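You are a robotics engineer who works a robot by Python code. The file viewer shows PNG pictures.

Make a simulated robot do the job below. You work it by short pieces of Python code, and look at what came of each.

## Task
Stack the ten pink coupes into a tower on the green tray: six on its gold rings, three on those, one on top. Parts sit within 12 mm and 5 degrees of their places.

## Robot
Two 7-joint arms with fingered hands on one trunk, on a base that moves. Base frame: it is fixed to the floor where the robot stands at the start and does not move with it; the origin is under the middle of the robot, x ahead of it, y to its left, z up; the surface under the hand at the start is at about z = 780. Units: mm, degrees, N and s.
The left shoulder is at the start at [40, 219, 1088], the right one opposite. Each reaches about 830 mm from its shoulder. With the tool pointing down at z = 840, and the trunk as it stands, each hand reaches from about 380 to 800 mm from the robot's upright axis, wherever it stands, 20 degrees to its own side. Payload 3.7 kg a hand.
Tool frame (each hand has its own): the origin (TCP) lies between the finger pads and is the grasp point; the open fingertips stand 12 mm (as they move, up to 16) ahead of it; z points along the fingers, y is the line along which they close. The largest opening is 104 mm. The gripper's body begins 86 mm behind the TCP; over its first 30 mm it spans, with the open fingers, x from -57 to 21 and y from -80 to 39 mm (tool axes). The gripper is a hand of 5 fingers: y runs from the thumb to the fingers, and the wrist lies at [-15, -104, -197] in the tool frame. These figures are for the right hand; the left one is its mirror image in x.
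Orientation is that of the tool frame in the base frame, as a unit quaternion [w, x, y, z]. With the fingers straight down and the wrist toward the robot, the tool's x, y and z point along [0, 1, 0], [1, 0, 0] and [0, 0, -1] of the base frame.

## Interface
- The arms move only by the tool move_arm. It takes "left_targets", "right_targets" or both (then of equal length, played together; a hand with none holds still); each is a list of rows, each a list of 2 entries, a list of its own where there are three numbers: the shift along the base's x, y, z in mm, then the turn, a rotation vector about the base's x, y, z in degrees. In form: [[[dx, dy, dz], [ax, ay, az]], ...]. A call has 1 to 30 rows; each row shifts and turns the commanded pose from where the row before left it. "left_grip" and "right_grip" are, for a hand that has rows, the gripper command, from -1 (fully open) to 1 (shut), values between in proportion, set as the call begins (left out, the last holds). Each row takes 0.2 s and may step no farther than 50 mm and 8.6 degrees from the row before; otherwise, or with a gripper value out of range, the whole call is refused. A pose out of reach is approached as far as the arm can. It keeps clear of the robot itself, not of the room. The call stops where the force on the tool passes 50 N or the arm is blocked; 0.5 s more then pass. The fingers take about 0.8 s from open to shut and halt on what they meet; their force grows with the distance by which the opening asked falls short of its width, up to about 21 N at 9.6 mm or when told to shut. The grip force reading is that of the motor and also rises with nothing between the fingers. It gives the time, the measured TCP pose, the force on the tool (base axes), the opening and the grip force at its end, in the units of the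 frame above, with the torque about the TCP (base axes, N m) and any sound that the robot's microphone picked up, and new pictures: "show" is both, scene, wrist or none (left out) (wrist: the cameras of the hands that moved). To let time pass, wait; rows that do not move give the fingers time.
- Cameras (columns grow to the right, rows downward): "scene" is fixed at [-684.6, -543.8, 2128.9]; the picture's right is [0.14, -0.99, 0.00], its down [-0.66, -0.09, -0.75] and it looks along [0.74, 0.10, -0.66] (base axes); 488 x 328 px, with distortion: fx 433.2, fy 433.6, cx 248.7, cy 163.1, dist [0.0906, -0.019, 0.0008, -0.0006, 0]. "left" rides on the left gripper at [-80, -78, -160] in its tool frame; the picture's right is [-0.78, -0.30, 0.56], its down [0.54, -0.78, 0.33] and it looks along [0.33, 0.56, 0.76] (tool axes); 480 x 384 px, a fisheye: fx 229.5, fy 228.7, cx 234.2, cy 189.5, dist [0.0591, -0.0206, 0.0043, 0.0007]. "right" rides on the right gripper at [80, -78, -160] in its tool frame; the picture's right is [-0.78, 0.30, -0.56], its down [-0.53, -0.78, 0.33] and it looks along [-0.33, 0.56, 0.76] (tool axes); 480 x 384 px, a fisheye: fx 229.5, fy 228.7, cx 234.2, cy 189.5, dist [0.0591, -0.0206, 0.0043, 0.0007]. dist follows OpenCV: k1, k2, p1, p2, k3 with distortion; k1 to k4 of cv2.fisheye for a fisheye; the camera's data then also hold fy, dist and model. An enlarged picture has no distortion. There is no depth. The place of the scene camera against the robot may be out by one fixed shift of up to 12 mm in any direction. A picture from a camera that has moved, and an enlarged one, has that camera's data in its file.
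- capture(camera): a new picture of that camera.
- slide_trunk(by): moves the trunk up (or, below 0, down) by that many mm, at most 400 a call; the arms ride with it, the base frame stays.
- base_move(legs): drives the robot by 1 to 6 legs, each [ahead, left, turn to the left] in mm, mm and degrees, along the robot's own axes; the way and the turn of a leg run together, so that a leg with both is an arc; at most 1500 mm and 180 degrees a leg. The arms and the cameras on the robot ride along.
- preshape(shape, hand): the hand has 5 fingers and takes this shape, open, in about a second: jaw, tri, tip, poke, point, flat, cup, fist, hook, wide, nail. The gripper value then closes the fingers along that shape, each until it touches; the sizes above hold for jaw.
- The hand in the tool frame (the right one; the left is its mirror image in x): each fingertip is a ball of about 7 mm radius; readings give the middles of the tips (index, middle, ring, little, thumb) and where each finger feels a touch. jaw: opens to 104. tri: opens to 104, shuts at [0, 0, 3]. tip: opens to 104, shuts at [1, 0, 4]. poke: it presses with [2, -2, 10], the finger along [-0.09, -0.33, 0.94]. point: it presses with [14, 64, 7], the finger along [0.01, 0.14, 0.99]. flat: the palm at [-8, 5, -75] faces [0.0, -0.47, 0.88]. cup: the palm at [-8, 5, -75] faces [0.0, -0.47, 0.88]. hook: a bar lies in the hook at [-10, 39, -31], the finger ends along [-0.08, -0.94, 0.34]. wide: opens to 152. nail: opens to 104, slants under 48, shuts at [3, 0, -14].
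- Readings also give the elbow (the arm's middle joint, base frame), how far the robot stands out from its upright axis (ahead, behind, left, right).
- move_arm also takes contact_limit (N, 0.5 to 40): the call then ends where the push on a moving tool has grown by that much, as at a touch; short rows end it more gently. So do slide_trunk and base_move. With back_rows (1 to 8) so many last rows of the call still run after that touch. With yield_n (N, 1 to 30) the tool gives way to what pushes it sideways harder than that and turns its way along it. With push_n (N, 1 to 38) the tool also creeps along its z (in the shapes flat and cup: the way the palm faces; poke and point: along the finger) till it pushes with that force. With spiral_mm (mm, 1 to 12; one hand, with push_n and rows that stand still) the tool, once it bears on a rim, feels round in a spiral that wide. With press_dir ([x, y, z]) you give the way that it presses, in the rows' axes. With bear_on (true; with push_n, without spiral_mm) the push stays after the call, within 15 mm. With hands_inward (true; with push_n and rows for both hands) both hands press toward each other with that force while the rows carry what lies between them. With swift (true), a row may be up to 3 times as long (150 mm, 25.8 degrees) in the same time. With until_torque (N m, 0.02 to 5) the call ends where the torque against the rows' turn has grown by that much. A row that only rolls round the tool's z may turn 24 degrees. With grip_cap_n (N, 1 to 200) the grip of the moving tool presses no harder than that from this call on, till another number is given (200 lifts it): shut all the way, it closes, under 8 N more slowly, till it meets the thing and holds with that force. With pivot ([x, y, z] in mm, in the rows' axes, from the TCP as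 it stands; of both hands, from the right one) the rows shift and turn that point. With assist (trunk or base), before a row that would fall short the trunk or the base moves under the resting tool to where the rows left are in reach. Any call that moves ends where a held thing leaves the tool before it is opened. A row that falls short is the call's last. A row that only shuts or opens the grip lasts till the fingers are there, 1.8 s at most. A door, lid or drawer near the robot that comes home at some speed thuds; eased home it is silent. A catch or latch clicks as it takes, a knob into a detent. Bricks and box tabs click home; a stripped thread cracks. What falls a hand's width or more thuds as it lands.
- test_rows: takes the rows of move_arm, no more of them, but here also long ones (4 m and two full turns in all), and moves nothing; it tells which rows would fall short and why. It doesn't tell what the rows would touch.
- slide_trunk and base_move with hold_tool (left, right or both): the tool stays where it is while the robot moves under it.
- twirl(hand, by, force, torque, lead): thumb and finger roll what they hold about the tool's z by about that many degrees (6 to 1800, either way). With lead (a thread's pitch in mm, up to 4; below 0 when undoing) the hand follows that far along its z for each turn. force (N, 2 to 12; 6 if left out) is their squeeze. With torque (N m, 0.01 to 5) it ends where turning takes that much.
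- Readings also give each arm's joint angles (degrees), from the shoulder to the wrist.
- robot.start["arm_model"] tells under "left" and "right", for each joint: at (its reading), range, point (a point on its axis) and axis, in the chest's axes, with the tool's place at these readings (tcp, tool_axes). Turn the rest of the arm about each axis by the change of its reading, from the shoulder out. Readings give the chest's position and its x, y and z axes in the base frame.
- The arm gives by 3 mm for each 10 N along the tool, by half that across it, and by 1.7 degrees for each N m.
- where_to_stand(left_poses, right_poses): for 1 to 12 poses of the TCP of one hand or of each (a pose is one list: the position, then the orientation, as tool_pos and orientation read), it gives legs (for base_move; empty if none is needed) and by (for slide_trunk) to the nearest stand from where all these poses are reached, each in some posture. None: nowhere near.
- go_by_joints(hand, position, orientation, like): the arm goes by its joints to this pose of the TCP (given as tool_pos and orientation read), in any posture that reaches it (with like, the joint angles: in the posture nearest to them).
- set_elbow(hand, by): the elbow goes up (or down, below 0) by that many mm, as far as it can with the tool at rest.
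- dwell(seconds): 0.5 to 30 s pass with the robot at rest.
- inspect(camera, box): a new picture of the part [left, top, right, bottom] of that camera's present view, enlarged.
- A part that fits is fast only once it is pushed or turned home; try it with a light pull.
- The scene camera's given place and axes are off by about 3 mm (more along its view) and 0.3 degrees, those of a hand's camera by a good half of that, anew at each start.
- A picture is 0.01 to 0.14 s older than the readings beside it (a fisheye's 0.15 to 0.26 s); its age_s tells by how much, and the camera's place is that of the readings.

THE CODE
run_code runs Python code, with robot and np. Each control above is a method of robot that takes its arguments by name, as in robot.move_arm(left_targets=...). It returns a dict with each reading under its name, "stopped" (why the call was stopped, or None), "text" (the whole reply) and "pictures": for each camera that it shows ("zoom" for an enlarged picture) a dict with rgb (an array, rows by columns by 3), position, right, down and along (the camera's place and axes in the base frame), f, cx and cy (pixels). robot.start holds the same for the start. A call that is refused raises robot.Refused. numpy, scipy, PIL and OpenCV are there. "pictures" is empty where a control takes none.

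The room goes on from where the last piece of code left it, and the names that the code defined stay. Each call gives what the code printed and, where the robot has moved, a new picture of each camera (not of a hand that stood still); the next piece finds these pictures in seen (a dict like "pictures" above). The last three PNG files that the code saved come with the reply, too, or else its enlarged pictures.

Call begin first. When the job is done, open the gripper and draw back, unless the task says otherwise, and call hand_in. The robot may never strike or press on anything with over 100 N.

Request:
begin()

```text
The code runs in /workdir/runs/start0.
t: 0.0
left_tool_pos: [588.1, 54.0, 1067.8]
left_orientation: [-0.001, 0.707, 0.707, -0.001]
left_ft_force: [0.9, 0.3, 0.5]
left_ft_torque: [0.02, 0.01, 0.0]
left_opening: 103.7
left_gripper_force: 0.1
left_shape: jaw
left_fingertips: [[-5.9, 58.0, 3.3], [11.6, 58.6, 3.8], [27.7, 59.8, 0.3], [42.9, 56.8, -19.0], [-0.3, -59.3, 1.9]]
left_joint angles: [102.7, 19.0, -75.3, 78.3, 66.3, -91.2, 56.1]
left_elbow: [339.1, 303.5, 1158.9]
right_tool_pos: [389.9, -372.8, 1051.8]
right_orientation: [0.0, 0.708, 0.707, 0.0]
right_ft_force: [0.3, -0.5, 0.1]
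right_ft_torque: [-0.02, -0.01, 0.0]
right_opening: 103.6
right_gripper_force: 0.0
right_shape: jaw
right_fingertips: [[6.4, 58.2, 2.4], [-11.2, 58.9, 3.7], [-28.4, 58.8, 0.6], [-42.9, 57.0, -18.8], [-0.7, -58.4, 2.5]]
right_joint angles: [60.3, 81.0, -21.4, 120.9, -96.1, 96.0, -146.0]
right_elbow: [98.8, -532.3, 1076.1]
trunk travel left (down, up): [-325.0, 146.0]
robot x, y, heading: [1.3, -1.6, -0.2]
stands out: [664.0, 387.0, 375.0, 604.0]
chest position: [2.0, -1.8, 1086.8]
chest axes: [[1.0, 0.0, -0.0016], [0.0, 1.0, 0.0016], [0.0016, -0.0016, 1.0]]
at 0 s; pictures: scene, right, left
```

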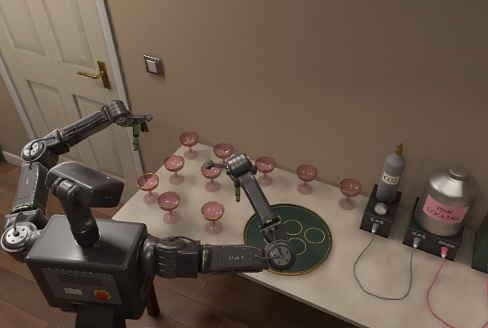

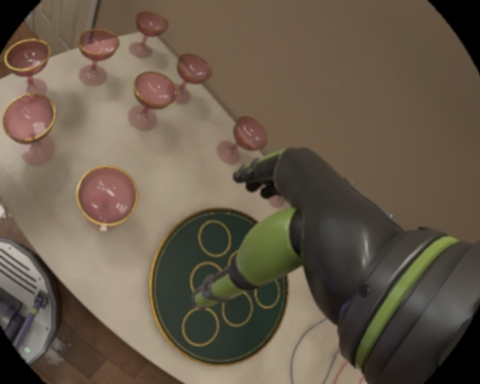

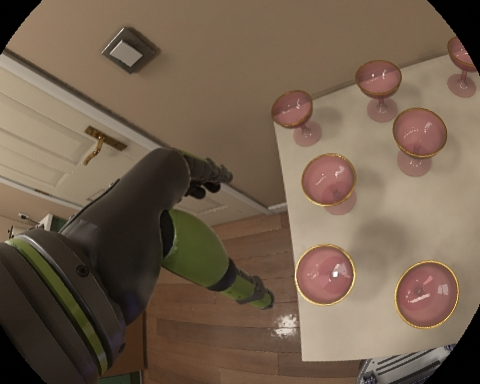

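```python
import numpy as np, cv2, json
from PIL import Image
print(robot.start.keys())
for k,p in robot.start['pictures'].items():
    print(k,{a:(b if a!='rgb' else b.shape) for a,b in p.items()})
print(robot.start['arm_model'])
print([m for m in dir(robot) if not m.startswith('_')])
r=robot.inspect(camera='scene',box=[120,115,260,245])
print(r['text'])
print({a:(b if a!='rgb' else b.shape) for a,b in r['pictures']['zoom'].items()})
r2=robot.inspect(camera='scene',box=[230,140,380,290])
```

```text
dict_keys(['stopped', 'text', 't', 'left_tool_pos', 'left_orientation', 'left_ft_force', 'left_ft_torque', 'left_opening', 'left_gripper_force', 'left_shape', 'left_fingertips', 'left_joint angles', 'left_elbow', 'right_tool_pos', 'right_orientation', 'right_ft_force', 'right_ft_torque', 'right_opening', 'right_gripper_force', 'right_shape', 'right_fingertips', 'right_joint angles', 'right_elbow', 'trunk travel left (down, up)', 'robot x, y, heading', 'stands out', 'chest position', 'chest axes', 'pictures', 'arm_model'])
scene {'position': array([-684.6, -543.8, 2128.9]), 'right': array([ 0.1396, -0.9902,  0.    ]), 'down': array([-0.6578, -0.0928, -0.7474]), 'along': array([ 0.7401,  0.1044, -0.6643]), 'f': 433.2, 'cx': 248.7, 'cy': 163.1, 'fy': 433.6, 'dist': array([ 0.0906, -0.019 ,  0.0008, -0.0006,  0.    ]), 'model': 'radial', 'age_s': 0.024, 'rgb': (328, 488, 3)}
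right {'position': array([ 312.5, -292. , 1212.6]), 'right': array([ 0.2964, -0.7765,  0.556 ]), 'down': array([-0.777 , -0.5346, -0.3324]), 'along': array([ 0.5554, -0.3335, -0.7618]), 'f': 229.5, 'cx': 234.2, 'cy': 189.5, 'fy': 228.7, 'dist': array([ 0.0591, -0.0206,  0.0043,  0.0007]), 'model': 'fisheye', 'age_s': 0.209, 'rgb': (384, 480, 3)}
left {'position': array([ 511.6,  -26.2, 1228.8]), 'right': array([-0.2963, -0.7748, -0.5585]), 'down': array([-0.777 ,  0.5356, -0.3308]), 'along': array([ 0.5554,  0.336 , -0.7607]), 'f': 229.5, 'cx': 234.2, 'cy': 189.5, 'fy': 228.7, 'dist': array([ 0.0591, -0.0206,  0.0043,  0.0007]), 'model': 'fisheye', 'age_s': 0.169, 'rgb': (384, 480, 3)}
{'left': {'at': [102.74, 18.96, -75.27, 78.29, 66.32, -91.21, 56.12], 'range': [[-66.0, 170.0], [-23.0, 147.0], [-147.0, 147.0], [2.0, 144.0], [-164.0, 164.0], [-115.0, 115.0], [-172.0, 172.0]], 'point': [[38.3, 152.3, 0.4], [38.3, 220.9, 0.3], [126.0, 251.8, 20.2], [335.8, 305.7, 73.1], [393.3, 238.1, 109.2], [479.3, 73.0, 179.9], [512.5, 72.9, 136.0]], 'axis': [[0.0, -1.0, 0.0016], [-0.222, 0.0015, 0.975], [-0.9221, -0.3252, -0.2094], [0.2953, -0.242, -0.9243], [-0.4319, 0.8291, -0.355], [-0.662, -0.5587, -0.4997], [-0.6034, 0.0018, 0.7974]], 'slides': [False, False, False, False, False, False, False], 'tcp': [584.1, 57.6, -17.1], 'tool_axes': [[-0.0001, 1.0, -0.0023], [1.0, 0.0001, 0.002], [0.002, -0.0023, -1.0]]}, 'right': {'at': [60.26, 80.99, -21.41, 120.86, -96.15, 96.0, -146.04], 'range': [[-66.0, 170.0], [-23.0, 147.0], [-147.0, 147.0], [2.0, 144.0], [-164.0, 164.0], [-115.0, 115.0], [-172.0, 172.0]], 'point': [[38.3, -148.9, 0.9], [38.3, -217.4, 1.0], [51.2, -311.4, -6.2], [96.9, -529.6, -10.5], [162.9, -493.8, 49.1], [281.3, -383.0, 164.6], [314.5, -383.1, 120.8]], 'axis': [[0.0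, -1.0, 0.0016], [-0.4947, -0.0014, -0.8691], [0.136, -0.9878, -0.0759], [-0.6186, -0.1445, 0.7723], [0.5946, 0.5565, 0.5803], [-0.4445, 0.8289, -0.3395], [0.6042, -0.0024, -0.7968]], 'slides': [False, False, False, False, False, False, False], 'tcp': [386.3, -368.6, -32.3], 'tool_axes': [[0.0008, 1.0, -0.0024], [1.0, -0.0008, 0.003], [0.003, -0.0024, -1.0]]}}
['Refused', 'start']
2.53 times; it has an f, cx and cy of its own
{'position': array([-684.6, -543.8, 2128.9]), 'right': array([ 0.1396, -0.9902,  0.    ]), 'down': array([-0.6578, -0.0928, -0.7474]), 'along': array([ 0.7401,  0.1044, -0.6643]), 'f': 1095.5, 'cx': 390.9, 'cy': 121.3, 'age_s': 0.024, 'rgb': (327, 488, 3)}
at 0 s; pictures: 002_zoom.png, 003_zoom.png
```

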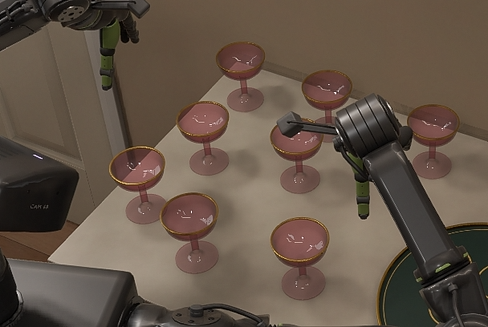

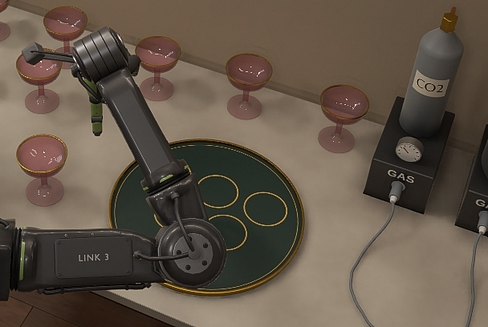

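```python
import time
from scipy.spatial.transform import Rotation as Rot
from scipy.optimize import least_squares
def camR(p): return np.array([p['right'],p['down'],p['along']],float)
def proj(p,X):
    X=np.atleast_2d(np.array(X,float)); c=(X-np.array(p['position']))@camR(p).T
    fx=p['f']; fy=p.get('fy',fx); m=p.get('model',None); d=p.get('dist',None)
    if m=='fisheye':
        r=np.hypot(c[:,0],c[:,1]); th=np.arctan2(r,c[:,2])
        td=th*(1+d[0]*th**2+d[1]*th**4+d[2]*th**6+d[3]*th**8)
        s=td/np.maximum(r,1e-9); x=c[:,0]*s; y=c[:,1]*s
    else:
        x=c[:,0]/c[:,2]; y=c[:,1]/c[:,2]
        if m=='radial':
            r2=x*x+y*y; k=1+d[0]*r2+d[1]*r2**2+d[4]*r2**3
            x,y=x*k+2*d[2]*x*y+d[3]*(r2+2*x*x), y*k+d[2]*(r2+2*y*y)+2*d[3]*x*y
    return np.stack([fx*x+p['cx'],fy*y+p['cy']],1)
def ray(p,uv):
    uv=np.atleast_2d(np.array(uv,float)); fx=p['f']; fy=p.get('fy',fx); m=p.get('model',None); d=p.get('dist',None)
    x=(uv[:,0]-p['cx'])/fx; y=(uv[:,1]-p['cy'])/fy
    if m=='fisheye':
        td=np.hypot(x,y); th=td.copy()
        for _ in range(20):
            th=th-(th*(1+d[0]*th**2+d[1]*th**4+d[2]*th**6+d[3]*th**8)-td)/(1+3*d[0]*th**2+5*d[1]*th**4+7*d[2]*th**6+9*d[3]*th**8)
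        s=np.sin(th)/np.maximum(td,1e-9); c=np.stack([x*s,y*s,np.cos(th)],1)
    else:
        if m=='radial':
            x0,y0=x.copy(),y.copy()
            for _ in range(20):
                r2=x*x+y*y; k=1+d[0]*r2+d[1]*r2**2+d[4]*r2**3
                x,y=(x0-2*d[2]*x*y-d[3]*(r2+2*x*x))/k,(y0-d[2]*(r2+2*y*y)-2*d[3]*x*y)/k
        c=np.stack([x,y,np.ones_like(x)],1); c/=np.linalg.norm(c,axis=1,keepdims=True)
    return c@camR(p)
def onz(p,uv,z):
    d=ray(p,uv); o=np.array(p['position']); t=(z-o[2])/d[:,2]
    return o+d*t[:,None]
def tri(obs):
    A=np.zeros((3,3)); b=np.zeros(3)
    for p,uv in obs:
        d=ray(p,uv)[0]; M=np.eye(3)-np.outer(d,d); A+=M; b+=M@np.array(p['position'])
    return np.linalg.solve(A,b)
def save(img,name,s=1):
    im=Image.fromarray(img)
    if s!=1: im=im.resize((int(im.width*s),int(im.height*s)),Image.BICUBIC)
    im.save(name)
S0=robot.start['pictures']
zs=r['pictures']['zoom']; zs2=r2['pictures']['zoom']
za=robot.inspect(camera='left',box=[260,50,480,340])['pictures']['zoom']
zb=robot.inspect(camera='right',box=[130,190,310,375])['pictures']['zoom']
zc=robot.inspect(camera='scene',box=[125,165,205,235])['pictures']['zoom']
print(za['rgb'].shape,zb['rgb'].shape,zc['rgb'].shape)
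save(za['rgb'],'a.png',2);save(zb['rgb'],'b.png',2);save(zc['rgb'],'c.png',2)
```

```text
(480, 480, 3) (480, 480, 3) (327, 488, 3)
at 0 s; pictures: a.png, b.png, c.png
```

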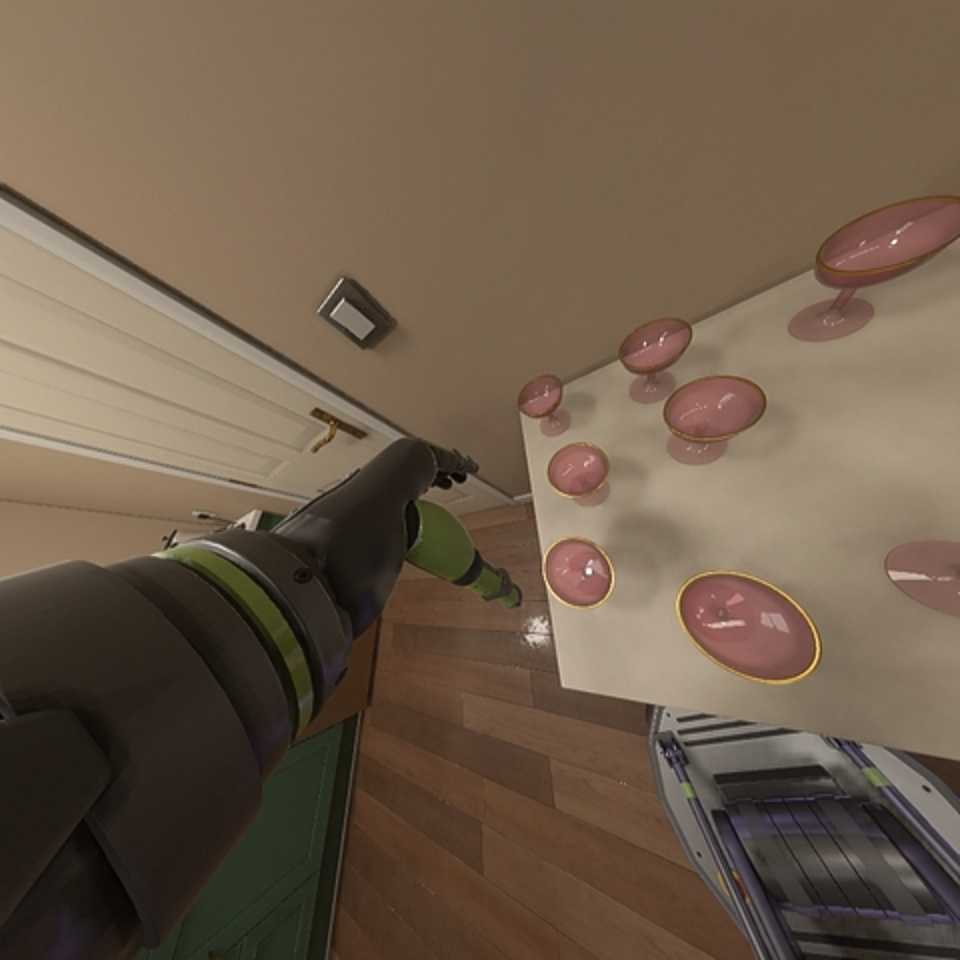

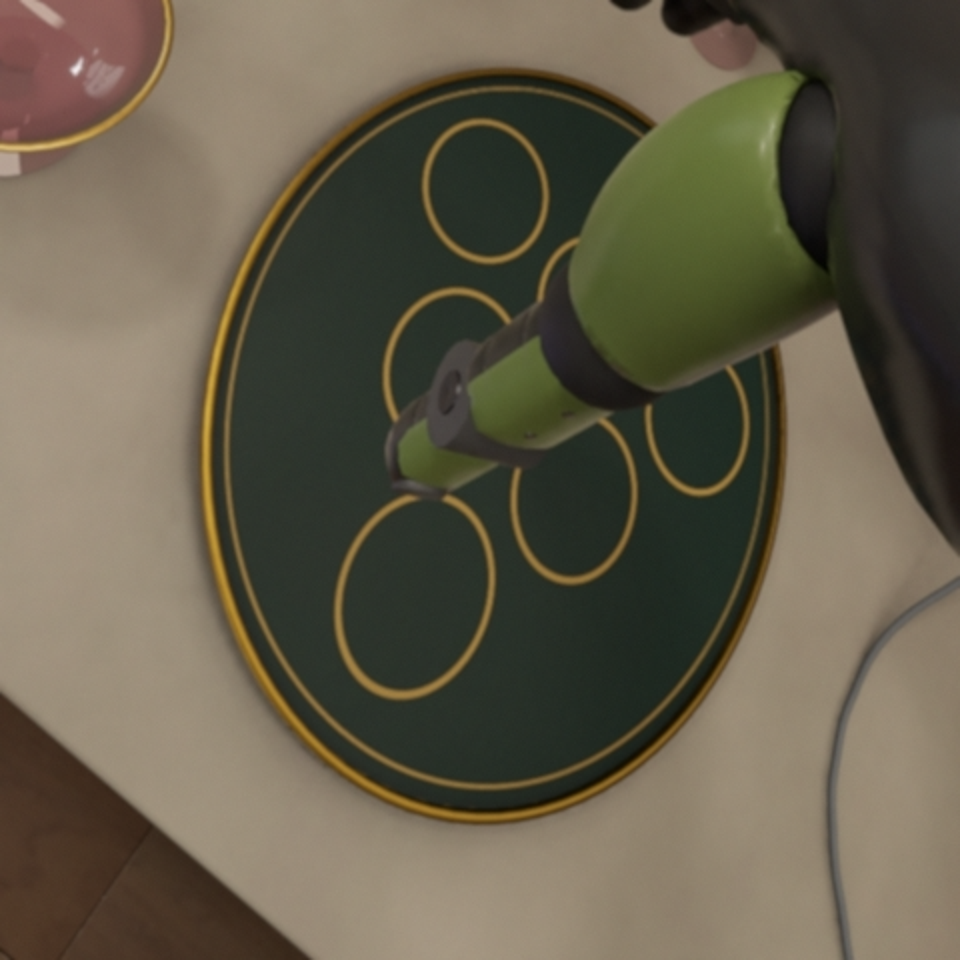

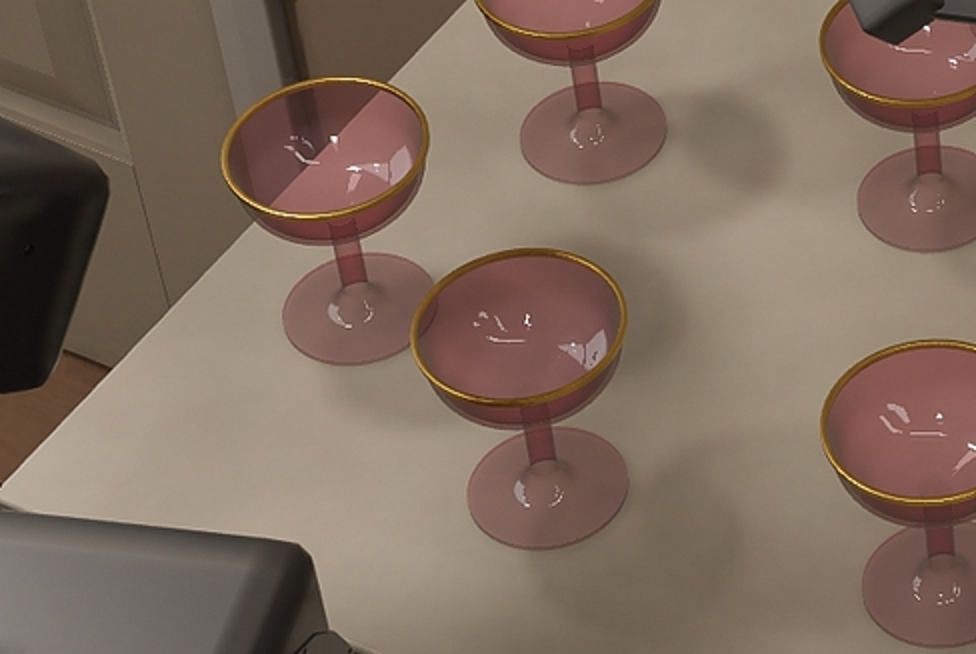

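```python
np.set_printoptions(precision=1,suppress=True,linewidth=160)
feet={'A':(zs,(146,208)),'B':(zs,(197,257)),'C':(zs,(303,282)),'D':(zs,(209,162)),'E':(zs,(300,179)),'F':(zs,(245,100)),'G':(zs2,(68,68)),'H':(zs2,(156,88)),'I':(zs2,(245,106)),'J':(zs2,(338,140))}
for k,(p,uv) in feet.items(): print(k,onz(p,uv,782)[0])
# rim triangulation
print('A',tri([(zs,(137.5,166)),(S0['left'],(325,274)),(S0['right'],(28,55))]))
print('B',tri([(zs,(189,214)),(S0['left'],(427,294)),(S0['right'],(30,118))]))
print('C',tri([(zs,(300,239)),(S0['right'],(107,195))]))
for uv in [(486,191),(457,370),(415,596),(574,494),(697,425)]:
    print(onz(zb,np.array(uv)/2,785)[0])
print('tray',onz(zb,np.array([(205,450),(785,440),(500,70),(480,820)])/2,790))
print('foot B',onz(zc,np.array([(468,492),(628,484),(555,427),(540,549)])/2,782))
print('rim B',onz(zc,np.array([(412,335),(627,318),(530,250),(505,405)])/2,890))
print('table',onz(S0['scene'],[(112,219),(186,143),(488,326)],780))
```

```text
A [538.3  49.  782. ]
B [443.5 -66.6 782. ]
C [ 416.  -247.5  782. ]
D [663.1 -27.3 782. ]
E [ 643.6 -196.1  782. ]
F [837.5 -50.3 782. ]
G [ 746.8 -230.1  782. ]
H [ 712.7 -418.5  782. ]
I [ 686.  -600.3  782. ]
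J [ 618.2 -781.5  782. ]
A [546.3  46.5 873.6]
B [450.1 -70.8 875.9]
C [ 417.1 -251.7  883. ]
[ 486.9 -478.7  785. ]
[ 397.3 -498.9  785. ]
[ 303.9 -517.1  785. ]
[ 367.9 -585.9  785. ]
[ 427.  -656.4  785. ]
tray [[ 325.8 -399.6  790. ]
 [ 441.7 -721.5  790. ]
 [ 553.1 -457.5  790. ]
 [ 238.2 -578.6  790. ]]
foot B [[ 435.6  -32.7  782. ]
 [ 449.8 -100.6  782. ]
 [ 477.9  -60.   782. ]
 [ 408.5  -72.6  782. ]]
rim B [[ 426.4  -25.8  890. ]
 [ 448.4 -112.2  890. ]
 [ 481.5  -61.   890. ]
 [ 393.6  -75.2  890. ]]
table [[  403.4   169.5   780. ]
 [  922.8    -4.7   780. ]
 [  145.9 -1204.6   780. ]]
at 0 s; pictures: none, as the robot has not moved
```

```python
from scipy.ndimage import map_coordinates, gaussian_filter
def gold(p):
    if '_g' not in p:
        a=p['rgb'].astype(float)
        p['_g']=gaussian_filter((a[...,1]-a[...,2])/(a.sum(2)+40),0.6)
    return p['_g']
def circ(c,R,n=72,tilt=(0,0),t=None):
    if t is None: t=np.linspace(0,2*np.pi,n,endpoint=False)
    P=np.stack([R*np.cos(t),R*np.sin(t),0*t],1)
    if tilt[0] or tilt[1]: P=Rot.from_rotvec(np.radians([tilt[0],tilt[1],0])).apply(P)
    return P+np.array(c,float)
def ridge(p,c,R,wmm=6,n=90,tilt=(0,0),thr=0.05,tube=1.6):
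    g=gold(p); H,W=g.shape
    P=circ(c,R,n,tilt); uv=proj(p,P)
    tg=np.roll(uv,-1,0)-np.roll(uv,1,0); L=np.linalg.norm(tg,axis=1); nr=np.stack([tg[:,1],-tg[:,0]],1)/L[:,None]
    # px per mm across the line of sight
    out=[]
    for i in range(n):
        v=P[i]-p['position']; dist=np.linalg.norm(v); v/=dist
        if v@np.array(p['along'])<0.2: continue
        d0=ray(p,[uv[i],uv[i]+nr[i]]); sc=1/(np.linalg.norm(d0[0]-d0[1])*dist)
        w=max(wmm*sc,2.5); hw=max(tube*sc*1.6,1.6)
        s=np.arange(-w-2*hw,w+2*hw,0.25); q=uv[i]+s[:,None]*nr[i]
        if q[:,0].min()<1 or q[:,1].min()<1 or q[:,0].max()>W-2 or q[:,1].max()>H-2: continue
        pr=map_coordinates(g,[q[:,1],q[:,0]],order=1)
        m=np.abs(s)<=w; j=np.argmax(np.where(m,pr,-9)); k=int(2*hw/0.25)
        lo,hi=max(j-k,0),min(j+k,len(s)-1)
        bl=pr[lo:j+1].min(); bh=pr[j:hi+1].min()
        if pr[j]-max(bl,bh)<thr: continue
        a=j
        while a>lo and pr[a]>(pr[j]+bl)/2: a-=1
        b=j
        while b<hi and pr[b]>(pr[j]+bh)/2: b+=1
        pt=uv[i]+nr[i]*(s[a]+s[b])/2
        col=p['rgb'][int(round(pt[1])),int(round(pt[0]))].astype(float)
        if col[0]<col[1]*1.05: continue
        out.append(pt)
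    return np.array(out).reshape(-1,2)
def cres(o,d,c,R,tilt=(0,0)):
    # signed miss distance (mm) between rays and the circle
    Rm=Rot.from_rotvec(np.radians([tilt[0],tilt[1],0])).as_matrix()
    o=(np.array(o)-np.array(c))@Rm; d=d@Rm
    t=-o[2]/d[:,2]; X=o+d*t[:,None]; a=np.arctan2(X[:,1],X[:,0])
    for _ in range(4):
        P=np.stack([R*np.cos(a),R*np.sin(a),0*a],1); T=np.stack([-np.sin(a),np.cos(a),0*a],1)
        e=P-o; e-=d*(e*d).sum(1)[:,None]; Tp=T-d*(T*d).sum(1)[:,None]
        a=a-np.clip((e*Tp).sum(1)/np.maximum((Tp*Tp).sum(1),0.05)/R,-0.3,0.3)
    P=np.stack([R*np.cos(a),R*np.sin(a),0*a],1); T=np.stack([-np.sin(a),np.cos(a),0*a],1)
    nn=np.cross(d,T); nn/=np.linalg.norm(nn,axis=1,keepdims=True)
    return ((P-o)*nn).sum(1)
def fitc(pics,c,R,free='xyz',tilt=(0,0),ws=(10,5,3),tube=1.6,ret=False):
    x=np.array([*c,R,*tilt],float); idx=[i for i,k in enumerate('xyzRab') if k in free]
    for w in ws:
        obs=[(p,ridge(p,x[:3],x[3],w,tilt=x[4:],tube=tube)) for p in pics]
        obs=[(p,u,ray(p,u)) for p,u in obs if len(u)>=8]
        if not obs: return None
        def f(v):
            y=x.copy(); y[idx]=v
            return np.concatenate([cres(p['position'],d,y[:3],y[3],y[4:]) for p,u,d in obs])
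        s=least_squares(f,x[idx],loss='cauchy',f_scale=max(w/6,0.4)); x[idx]=s.x
    info=dict(n=[len(u) for p,u,d in obs],mad=round(float(np.median(np.abs(s.fun))),2))
    if ret: info['obs']=obs
    return x,info
def zoom_at(cam,p,X,r=60):
    X=np.array(X,float); v=X-p['position']; v/=np.linalg.norm(v)
    a=np.cross(v,[0.3,0.2,1]); a/=np.linalg.norm(a); b=np.cross(v,a)
    t=np.linspace(0,6.283,16); uv=proj(p,X+r*(np.cos(t)[:,None]*a+np.sin(t)[:,None]*b))
    H,W=p['rgb'].shape[:2]
    box=[max(0,int(uv[:,0].min())),max(0,int(uv[:,1].min())),min(W,int(uv[:,0].max())+1),min(H,int(uv[:,1].max())+1)]
    if box[2]-box[0]<12 or box[3]-box[1]<12: return None
    try: return robot.inspect(camera=cam,box=box)['pictures']['zoom']
    except robot.Refused as e:
        print('refused',e); return None
def draw(p,circs,s=2,pts=None):
    im=cv2.resize(p['rgb'],None,fx=s,fy=s,interpolation=cv2.INTER_CUBIC)
    for x in circs:
        uv=(proj(p,circ(x[:3],x[3],36,x[4:6] if len(x)>4 else (0,0)))+0.5)*s-0.5
        for u in uv:
            if np.all(np.abs(u)<1e4): cv2.circle(im,(int(round(u[0])),int(round(u[1]))),1,(0,255,255),-1)
    if pts is not None:
        for u in (proj(p,pts)+0.5)*s-0.5:
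            if np.all(np.abs(u)<1e4): cv2.circle(im,(int(round(u[0])),int(round(u[1]))),3,(255,0,0),-1)
    return im
G={k:np.array([*onz(p,uv,782)[0][:2],882.]) for k,(p,uv) in feet.items()}
G['A']=np.array([546,46,878.]);G['B']=np.array([450,-71,878.])
for k in 'ABCDEFGH':
    o=fitc([S0['left'],S0['right']],G[k],44,'xyzR',ws=(14,8,4,3))
    print(k,o)
```

```text
Traceback (most recent call last):
  File "code4", line 88, in <module>
    o=fitc([S0['left'],S0['right']],G[k],44,'xyzR',ws=(14,8,4,3))
  File "code4", line 55, in fitc
    obs=[(p,ridge(p,x[:3],x[3],w,tilt=x[4:],tube=tube)) for p in pics]
            ~~~~~^^^^^^^^^^^^^^^^^^^^^^^^^^^^^^^^^^^^^
  File "code4", line 24, in ridge
    s=np.arange(-w-2*hw,w+2*hw,0.25); q=uv[i]+s[:,None]*nr[i]
numpy._core._exceptions._ArrayMemoryError: Unable to allocate 16.5 GiB for an array with shape (2218215974,) and data type float64
at 0 s; pictures: none, as the robot has not moved
```

```python
def fitc(pics,c,R,free='xyz',tilt=(0,0),ws=(10,5,3),tube=1.6,ret=False):
    x=np.array([*c,R,*tilt],float); x0=x.copy(); idx=[i for i,k in enumerate('xyzRab') if k in free]
    lim=np.array([30,30,30,8,25,25.])
    for w in ws:
        obs=[(p,ridge(p,x[:3],x[3],w,tilt=x[4:],tube=tube)) for p in pics if p is not None]
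        obs=[(p,u,ray(p,u)) for p,u in obs if len(u)>=8]
        if not obs: return None
        def f(v):
            y=x.copy(); y[idx]=v
            return np.concatenate([cres(p['position'],d,y[:3],y[3],y[4:]) for p,u,d in obs])
        s=least_squares(f,x[idx],loss='cauchy',f_scale=max(w/6,0.4),bounds=((x0-lim)[idx],(x0+lim)[idx])); x[idx]=s.x
    info=dict(n=[len(u) for p,u,d in obs],mad=round(float(np.median(np.abs(s.fun))),2))
    if ret: info['obs']=obs
    return x,info
F={}
for k in 'ABCDEFGH':
    o=fitc([S0['left'],S0['right']],G[k],44,'xyzR',ws=(14,8,4,3))
    print(k,o); F[k]=o[0]
save(draw(S0['left'],F.values()),'a.png');save(draw(S0['right'],F.values()),'b.png');save(draw(zs,F.values()),'c.png')
```

```text
A (array([544.3,  36.8, 908. ,  40.5,   0. ,   0. ]), {'n': [45], 'mad': 0.14})
B (array([451.4, -74.3, 880.2,  44.1,   0. ,   0. ]), {'n': [81, 20], 'mad': 0.12})
C (array([ 410.3, -258.1,  912. ,   39.4,    0. ,    0. ]), {'n': [53], 'mad': 0.13})
D (array([662.8, -33.4, 912. ,  40.4,   0. ,   0. ]), {'n': [47], 'mad': 0.17})
E (array([ 642.6, -189.5,  912. ,   40.5,    0. ,    0. ]), {'n': [60], 'mad': 0.12})
F (array([825.3, -54.1, 912. ,  40.7,   0. ,   0. ]), {'n': [10], 'mad': 0.1})
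G None
Traceback (most recent call last):
  File "code5", line 19, in <module>
    print(k,o); F[k]=o[0]
                     ~^^^
TypeError: 'NoneType' object is not subscriptable
at 0 s; pictures: none, as the robot has not moved
```

```python
t0=time.time()
Z0={}
for k in 'ABCDEFGHIJ':
    Z0[k]={cam:zoom_at(cam,S0[cam],G[k],70) for cam in ['scene','left','right']}
print(time.time()-t0)
for k in 'ABCDEFGHIJ':
    for cam in ['scene','left','right']:
        p=Z0[k][cam]
        if p is None: continue
        o=fitc([p],[*G[k][:2],880],44,'xy',ws=(20,10,4,3))
        if o is not None:
            o2=fitc([p],o[0][:3],44,'xyz',ws=(3,3))
            print(k,cam,o[0][:3],o[1],o2 and o2[0][:3],o2 and o2[1],round(p['f']))
```

```text
16.87772250175476
A scene [540.6  49.9 880. ] {'n': [90], 'mad': 0.1} [543.3  51.2 877.3] {'n': [90], 'mad': 0.07} 4192
A left [546.   41.6 880. ] {'n': [90], 'mad': 0.29} [545.8  41.1 882.5] {'n': [90], 'mad': 0.17} 862
A right [543.3  43.1 880. ] {'n': [76], 'mad': 0.25} [543.   42.8 880.4] {'n': [76], 'mad': 0.23} 302
B scene [447.  -64.6 880. ] {'n': [90], 'mad': 0.14} [451.6 -62.7 875. ] {'n': [90], 'mad': 0.06} 3957
B left [451.3 -74.3 880. ] {'n': [90], 'mad': 0.29} [451.7 -74.  882.4] {'n': [89], 'mad': 0.04} 256
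B right [449.2 -72.1 880. ] {'n': [90], 'mad': 0.06} [449.2 -72.1 880.1] {'n': [90], 'mad': 0.06} 554
C scene [ 418.4 -247.2  880. ] {'n': [90], 'mad': 0.13} [ 422.1 -246.2  875.8] {'n': [90], 'mad': 0.04} 3747
C right [ 420.5 -255.4  880. ] {'n': [90], 'mad': 0.07} [ 420.4 -255.4  880.4] {'n': [90], 'mad': 0.06} 812
D scene [668.7 -25.3 880. ] {'n': [90], 'mad': 0.08} [672.6 -23.7 876.4] {'n': [90], 'mad': 0.06} 4315
D left [676.8 -34.5 880. ] {'n': [90], 'mad': 0.53} [674.7 -34.1 884.5] {'n': [90], 'mad': 0.07} 1069
D right [672.8 -32.  880. ] {'n': [90], 'mad': 0.16} [671.7 -32.8 881. ] {'n': [90], 'mad': 0.1} 725
E scene [ 647.6 -194.9  880. ] {'n': [67], 'mad': 0.07} [ 649.9 -194.3  877.9] {'n': [67], 'mad': 0.06} 4182
E left [ 654.6 -206.   880. ] {'n': [90], 'mad': 0.5} [ 653.1 -203.9  884.3] {'n': [90], 'mad': 0.03} 568
E right [ 651.7 -202.6  880. ] {'n': [90], 'mad': 0.21} [ 650.  -203.1  881.7] {'n': [90], 'mad': 0.06} 1102
F scene [844.2 -48.6 880. ] {'n': [90], 'mad': 0.08} [847.7 -47.5 877.2] {'n': [90], 'mad': 0.07} 4584
F left [855.2 -57.6 880. ] {'n': [90], 'mad': 0.66} [850.1 -57.2 885.9] {'n': [90], 'mad': 0.1} 1327
F right [849.9 -54.9 880. ] {'n': [90], 'mad': 0.18} [847.  -56.3 881.9] {'n': [90], 'mad': 0.09} 1111
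G scene [ 776.8 -220.9  880. ] {'n': [90], 'mad': 3.54} [ 788.2 -220.1  875.9] {'n': [90], 'mad': 0.06} 4304
G left [ 727.6 -255.   880. ] {'n': [14], 'mad': 0.88} [ 708.  -243.1  910. ] {'n': [11], 'mad': 0.65} 677
G right [ 738.8 -200.1  880. ] {'n': [12], 'mad': 0.84} [ 719.9 -205.4  896.3] {'n': [14], 'mad': 0.88} 1313
H scene [ 715.2 -419.2  880. ] {'n': [85], 'mad': 0.06} [ 719.1 -418.8  876.6] {'n': [85], 'mad': 0.07} 4304
H left [ 723.7 -433.3  880. ] {'n': [73], 'mad': 0.45} [ 719.7 -427.   885.7] {'n': [71], 'mad': 0.08} 311
H right [ 720.8 -428.4  880. ] {'n': [90], 'mad': 0.32} [ 717.6 -427.3  882.6] {'n': [90], 'mad': 0.12} 1669
I scene [ 688.1 -599.1  880. ] {'n': [90], 'mad': 0.05} [ 689.3 -599.1  878.9] {'n': [90], 'mad': 0.06} 4182
J scene [ 623.7 -778.8  880. ] {'n': [90], 'mad': 0.08} [ 625.1 -779.   878.7] {'n': [90], 'mad': 0.08} 4076
at 0 s; pictures: 031_zoom.png, 032_zoom.png, 033_zoom.png
```

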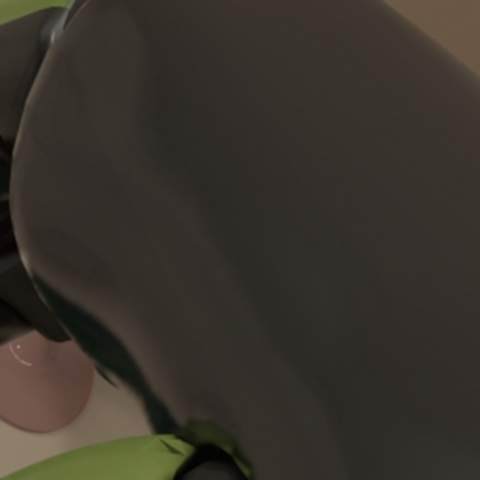

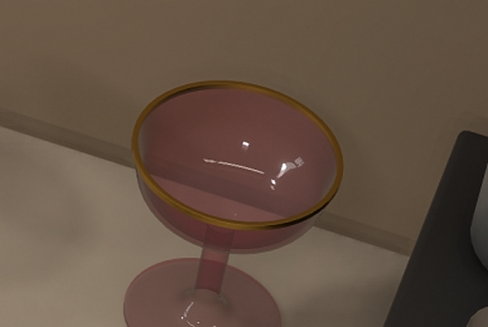

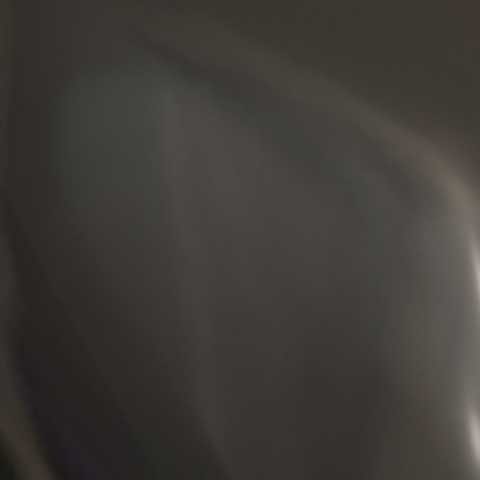

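```python
G={'A':[544,43],'B':[450,-72],'C':[420.5,-255.4],'D':[672,-33],'E':[651,-203],'F':[848,-56],'G':[786,-229],'H':[718,-427],'I':[691,-607],'J':[626,-787]}
G={k:np.array([*v,881.]) for k,v in G.items()}
a=robot.inspect(camera='scene',box=[0,160,250,328])['pictures']['zoom']; save(a['rgb'],'a.png',2)
b=robot.inspect(camera='right',box=[0,200,130,384])['pictures']['zoom']; save(b['rgb'],'b.png',2)
c=robot.inspect(camera='scene',box=[240,120,488,328])['pictures']['zoom']; save(c['rgb'],'c.png',2)
def Rq(q): return Rot.from_quat([q[1],q[2],q[3],q[0]])
def qR(R):
    q=R.as_quat(); return [float(q[3]),float(q[0]),float(q[1]),float(q[2])]
R0=Rot.from_matrix(np.array([[0,1,0],[1,0,0],[0,0,-1.]]).T)
def Ryaw(a): return Rot.from_euler('z',a,degrees=True)*R0
for k in G:
    out=[]
    for yaw in (-45,0,45):
        w=robot.where_to_stand(right_poses=[[*map(float,G[k]),*qR(Ryaw(yaw))]])
        out.append((w.get('legs'),w.get('by')))
    print(k,out)
print(w)
```

```text
A [([[75.0, 0.0, 0.0]], 0.0), ([], 0.0), ([], 0.0)]
B [([], 0.0), ([], 0.0), ([], 0.0)]
C [([], 0.0), ([], 0.0), ([], 0.0)]
D [([[150.0, 0.0, 0.0]], 0.0), ([[75.0, 0.0, 0.0]], 0.0), ([[150.0, 0.0, 0.0]], 0.0)]
E [([[75.0, 0.0, 0.0]], 0.0), ([[75.0, 0.0, 0.0]], 0.0), ([[75.0, 0.0, 0.0]], 0.0)]
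F [([[150.0, 225.0, 0.0], [0.0, 0.0, 30.0]], 0.0), ([[150.0, 0.0, 0.0], [0.0, 0.0, 30.0]], 0.0), ([[150.0, 0.0, 0.0], [0.0, 0.0, 30.0]], 0.0)]
G [([[150.0, 0.0, 0.0], [0.0, 0.0, 15.0]], 0.0), ([[150.0, 0.0, 0.0]], 0.0), ([[150.0, 0.0, 0.0], [0.0, 0.0, 15.0]], 0.0)]
H [([[150.0, 0.0, 0.0]], 0.0), ([[150.0, 0.0, 0.0]], 0.0), ([[150.0, -150.0, 0.0]], 0.0)]
I [([[150.0, -75.0, 0.0]], 0.0), ([[150.0, -150.0, 0.0]], 0.0), ([[225.0, -150.0, 0.0]], 0.0)]
J [([[150.0, -225.0, 0.0]], 0.0), ([[150.0, -225.0, 0.0]], 0.0), ([[225.0, -300.0, 0.0]], 0.0)]
{'stopped': None, 'text': 'legs: [[225.0, -300.0, 0.0]]\nby: 0.0', 'legs': [[225.0, -300.0, 0.0]], 'by': 0.0, 'pictures': {}}
at 0 s; pictures: scene, a.png, b.png, c.png
```

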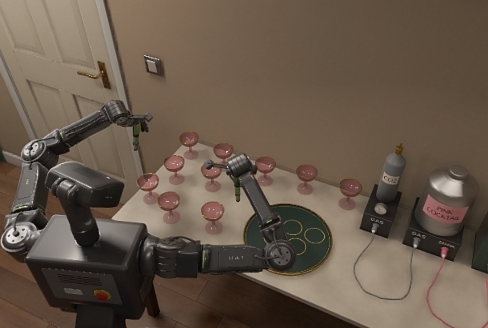

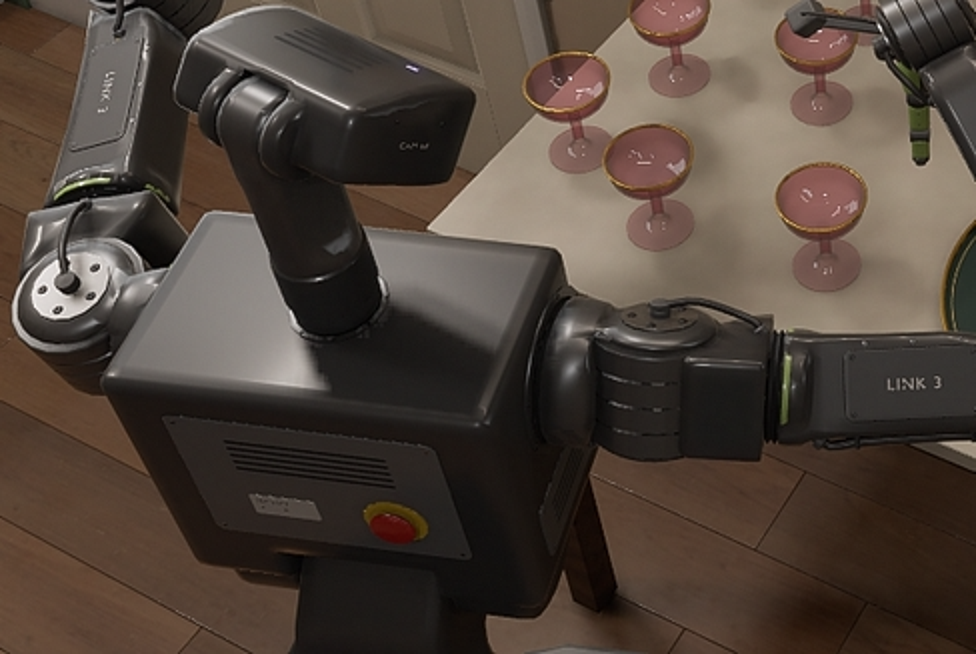

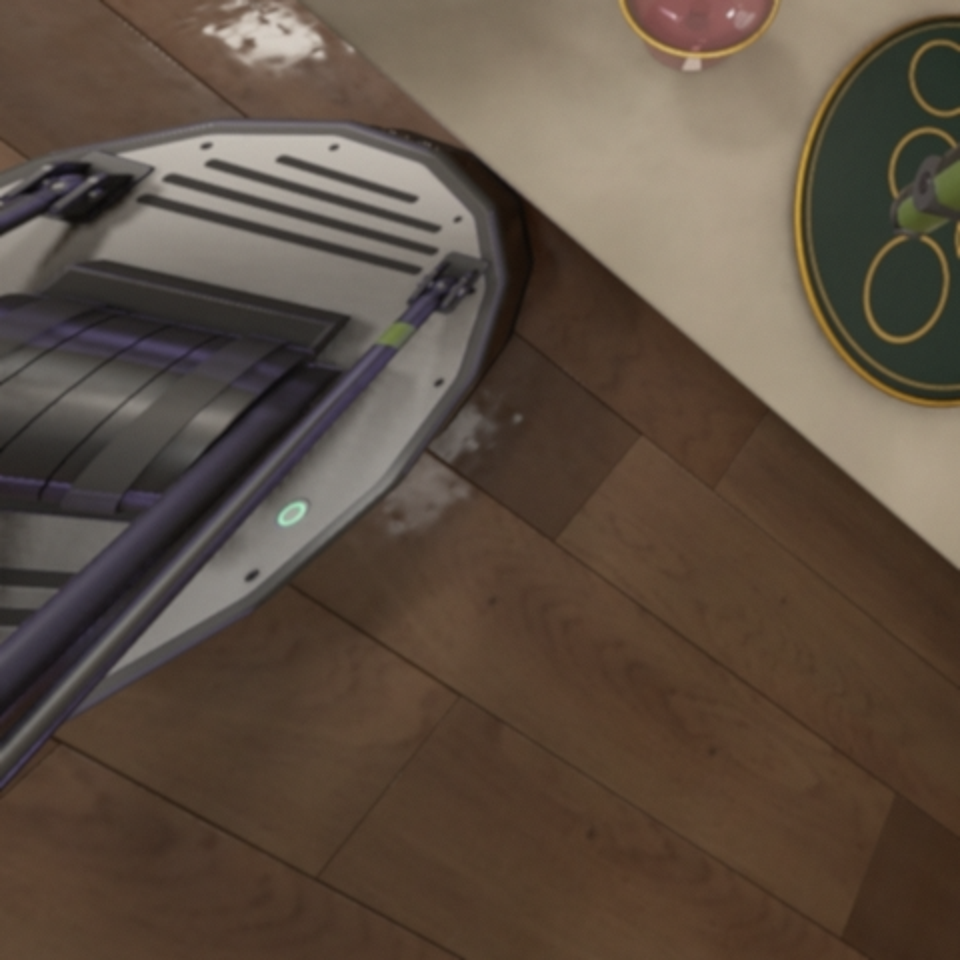

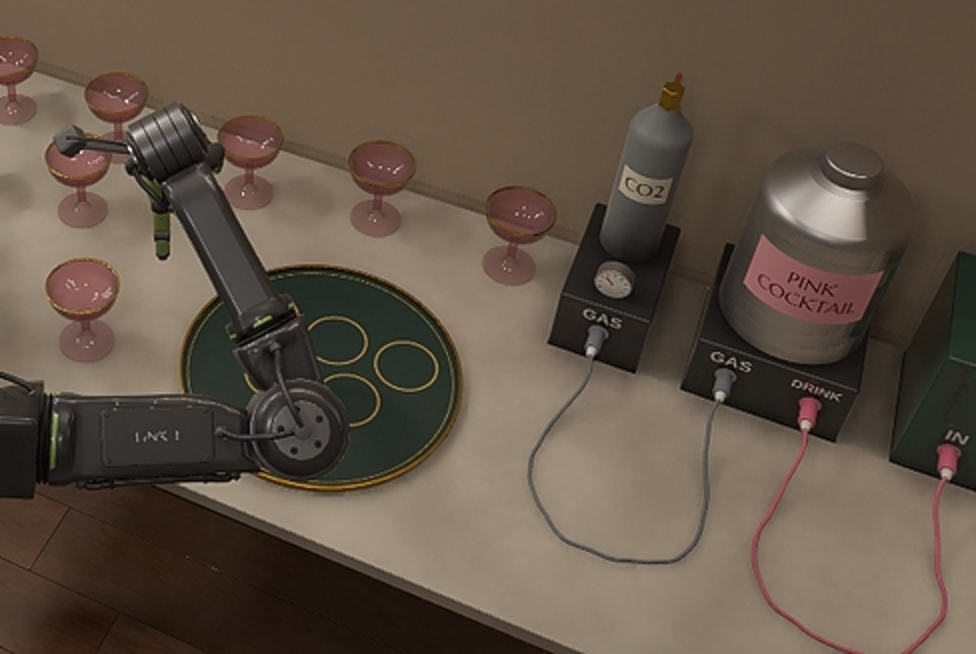

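```python
print('edge',onz(c,np.array([(235,510),(570,648)])/2,780),onz(a,np.array([(428,229),(940,442)])/2,780))
print('edge r',onz(b,np.array([(300,0),(958,570)])/2,780))
print('leg',onz(a,np.array([(575,600),(600,610),(617,592)])/2,0))
print('wall',onz(c,np.array([(38,72),(575,245),(900,345)])/2,780))
for z in (150,250): print('base',onz(b,np.array([(0,165),(210,122),(345,125),(440,155),(495,210),(510,290),(470,410),(385,505),(240,610),(60,715)])/2,z)[:,:2].tolist())
print('co2 box',onz(c,np.array([(548,343),(635,372)])/2,780))
AM=robot.start['arm_model']
def fk(hand,q,full=False):
    m=AM[hand]; R=np.eye(3); t=np.zeros(3); pts=[]; axs=[]
    for i in range(7):
        ax=np.array(m['axis'][i]); ax=ax/np.linalg.norm(ax); p=np.array(m['point'][i])
        pts.append(R@p+t); axs.append(R@ax)
        Ri=cv2.Rodrigues(ax*np.radians(q[i]-m['at'][i]))[0]
        t=R@(p-Ri@p)+t; R=R@Ri
    P=R@np.array(m['tcp'])+t; T=R@np.array(m['tool_axes']).T
    return (P,T,np.array(pts),np.array(axs)) if full else (P,T)
for h in ('left','right'):
    print(h,fk(h,[0]*7,True))
```

```text
edge [[ 196.8 -462.8  780. ]
 [  81.1 -826.9  780. ]] [[ 405.1  171.3  780. ]
 [ 222.7 -394.   780. ]]
edge r [[ 332.9  -77.5  780. ]
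 [ 147.6 -640.8  780. ]]
leg [[430.9 143.2   0. ]
 [421.5 105.5   0. ]
 [450.2  90.5   0. ]]
wall [[  933.7   -66.1   780. ]
 [  671.5  -868.5   780. ]
 [  551.4 -1262.3   780. ]]
base [[109.96392696513863, 273.5580357427149], [200.86185920954097, 183.11055074413792], [243.1063615080326, 79.53139985468641], [246.17718474333736, -32.56361789294158], [204.70853482757013, -137.9220742933527], [121.71666986557216, -222.69606239342113], [-6.692818363146841, -273.46871916665356], [-100.17733752993308, -256.29184645030807], [-187.32819459476008, -198.79785573118153], [-255.924239223943, -129.86223167337874]]
base [[129.0243516813876, 220.33405345938013], [211.36798953049515, 138.39847181094223], [249.63691284362147, 44.56702945616513], [252.41874462068185, -56.9788618329998], [214.85265916150857, -152.42216141048496], [139.67105817108956, -229.21817208724562], [23.34603147339999, -275.21267557860034], [-61.34077273321435, -259.65229756546825], [-140.28996811303972, -207.56899673144676], [-202.43052199978115, -145.12082082514058]]
co2 box [[ 492.9 -824.1  780. ]
 [ 461.  -928.2  780. ]]
left (array([   4.3,  204.6, -830.1]), array([[-0. ,  0.8, -0.6],
       [ 1. , -0. , -0. ],
       [-0. , -0.6, -0.8]]), array([[  38.3,  152.3,    0.4],
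       [  38.3,  220.9,    0.3],
       [  38.4,  220.7,  -94.8],
       [  58.8,  220.4, -316.8],
       [  38.9,  220.2, -410.6],
       [  39.2,  219.9, -609.7],
       [  39.3,  219.8, -664.7]]), array([[ 0., -1.,  0.],
       [ 1., -0.,  0.],
       [-0.,  0.,  1.],
       [ 0., -1.,  0.],
       [-0.,  0.,  1.],
       [ 0., -1.,  0.],
       [-0.,  0.,  1.]]))
right (array([   4.2, -203.9, -829.4]), array([[ 0. ,  0.8, -0.6],
       [ 1. , -0. , -0. ],
       [-0. , -0.6, -0.8]]), array([[  38.3, -148.9,    0.9],
       [  38.3, -217.4,    1. ],
       [  38.4, -217.6,  -94.1],
       [  58.8, -217.9, -316.2],
       [  38.9, -218.1, -410. ],
       [  39.2, -218.4, -609.1],
       [  39.3, -218.6, -664. ]]), array([[ 0., -1.,  0.],
       [-1., -0., -0.],
       [ 0., -0., -1.],
       [-0., -1.,  0.],
       [ 0., -0., -1.],
       [-0., -1.,  0.],
       [ 0., -0., -1.]]))
at 0 s; pictures: none, as the robot has not moved
```

```python
ST={'r':robot.start}
def upd(r):
    if 'left_tool_pos' in r and 'right_tool_pos' in r: ST['r']=r
    else:
        d=dict(ST['r']); d.update({k:v for k,v in r.items() if k!='pictures'}); ST['r']=d
    return r
def pose(h):
    r=ST['r']; return np.array(r[h+'_tool_pos'],float),Rq(r[h+'_orientation'])
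def mkrows(P0,R0_,P1,R1,step=30,astep=6,ease=True):
    d=np.array(P1,float)-P0; rv=(R1*R0_.inv()).as_rotvec(degrees=True)
    n=int(max(1,np.ceil(max(np.linalg.norm(d)/step,np.linalg.norm(rv)/astep))))
    w=np.ones(n)
    if ease and n>=2: w=np.array([0.35,0.7]+[1.0]*(n-2)+[0.7,0.35])
    w=w/w.sum()
    return [[(d*x).tolist(),(rv*x).tolist()] for x in w]
def brief(r,h):
    R=Rq(r[h+'_orientation']); M=R.as_matrix()
    print(f"t={r['t']:.1f} {h} pos",np.array(r[h+'_tool_pos']),'yaw %.1f tilt %.2f'%(np.degrees(np.arctan2(M[1,1],M[0,1])),np.degrees(np.arccos(min(1,-M[2,2])))),'F',r[h+'_ft_force'],'open',r[h+'_opening'],'gf',r[h+'_gripper_force'],'elbow',r[h+'_elbow'],'STOP:'+str(r['stopped']) if r['stopped'] else '')
def goto(h,P,R=None,step=30,astep=6,test=True,quiet=False,**kw):
    P0,Ra=pose(h)
    if R is None: R=Ra
    rows=mkrows(P0,Ra,P,R,step,astep)
    r=None
    for i in range(0,len(rows),30):
        r=upd(robot.move_arm(**{h+'_targets':rows[i:i+30]},**kw))
        if r['stopped']: break
    if not quiet: brief(r,h)
    return r
def tst(h,*wps):
    P0,Ra=pose(h); rows=[]
    for P,R in wps:
        rows.append([(np.array(P,float)-P0).tolist(),(R*Ra.inv()).as_rotvec(degrees=True).tolist()]); P0=np.array(P,float); Ra=R
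    return robot.test_rows(**{h+'_targets':rows})
Rv=Rot.from_euler('y',35,degrees=True)*R0
t=tst('right',([390,-373,1100],Rv)); print(t)
Rv2=Rot.from_euler('x',35,degrees=True)*Rot.from_euler('y',25,degrees=True)*R0
t=tst('right',([390,-373,1100],Rv2)); print(t)
```

```text
{'stopped': None, 'text': 'every row is in reach\nright fingertips at the last pose, as now bent (base frame): [[434.0, -365.0, 1066.0], [435.0, -382.0, 1064.0], [437.0, -399.0, 1068.0], [446.0, -414.0, 1084.0], [339.0, -371.0, 1134.0]]', 'every row is in reach': '', 'right fingertips at the last pose, as now bent (base frame)': [[434.0, -365.0, 1066.0], [435.0, -382.0, 1064.0], [437.0, -399.0, 1068.0], [446.0, -414.0, 1084.0], [339.0, -371.0, 1134.0]], 'pictures': {}}
{'stopped': None, 'text': 'every row is in reach\nright fingertips at the last pose, as now bent (base frame): [[440.0, -350.0, 1083.0], [440.0, -364.0, 1072.0], [442.0, -380.0, 1065.0], [448.0, -402.0, 1071.0], [334.0, -384.0, 1120.0]]', 'every row is in reach': '', 'right fingertips at the last pose, as now bent (base frame)': [[440.0, -350.0, 1083.0], [440.0, -364.0, 1072.0], [442.0, -380.0, 1065.0], [448.0, -402.0, 1071.0], [334.0, -384.0, 1120.0]], 'pictures': {}}
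at 0 s; pictures: scene
```

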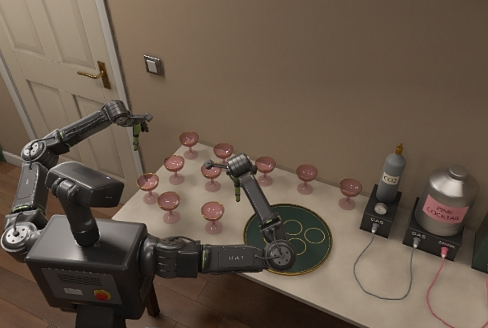

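```python
r=goto('right',[390,-373,1100],Rv2); print(r['text'])
p1=robot.capture(camera='right')['pictures']['right']; save(p1['rgb'],'a.png',2)
```

```text
t=3.2 right pos [ 387.5 -371.7 1102.4] yaw 14.9 tilt 42.01 F [0.7, 0.6, -0.4] open 103.8 gf 0.0 elbow [161.4, -510.5, 1076.7] 
t: 3.2
left_tool_pos: [588.1, 53.8, 1067.8]
left_orientation: [-0.002, 0.707, 0.707, 0.0]
left_ft_force: [-0.1, 0.4, 0.4]
left_ft_torque: [-0.02, 0.02, -0.01]
left_opening: 103.7
left_gripper_force: 0.1
left_shape: jaw
left_fingertips: [[-5.9, 58.0, 3.3], [11.6, 58.6, 3.8], [27.7, 59.8, 0.3], [42.9, 56.8, -19.0], [-0.3, -59.3, 1.9]]
left_joint angles: [102.1, 19.2, -75.5, 79.1, 66.0, -90.9, 56.6]
left_elbow: [338.2, 304.6, 1163.6]
right_tool_pos: [387.5, -371.7, 1102.4]
right_orientation: [-0.353, 0.613, 0.704, 0.062]
right_ft_force: [0.7, 0.6, -0.4]
right_ft_torque: [0.0, -0.01, 0.01]
right_opening: 103.8
right_gripper_force: 0.0
right_shape: jaw
right_fingertips: [[6.4, 58.2, 2.4], [-11.2, 58.9, 3.7], [-28.4, 58.8, 0.6], [-42.9, 57.0, -18.8], [-0.7, -58.4, 2.5]]
right_joint angles: [74.0, 69.4, -29.3, 84.2, -68.6, 111.6, -150.2]
right_elbow: [161.4, -510.5, 1076.7]
right joints allow a turn about the tool's z of: [90.0, -20.0]
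trunk travel left (down, up): [-325.0, 146.0]
robot x, y, heading: [1.3, -1.6, -0.2]
stands out: [664.0, 383.0, 376.0, 580.0]
chest position: [1.9, -2.3, 1092.9]
chest axes: [[1.0, 0.0, -0.0019], [0.0, 1.0, 0.0017], [0.0019, -0.0017, 1.0]]
at 3 s; pictures: scene, right, a.png
```

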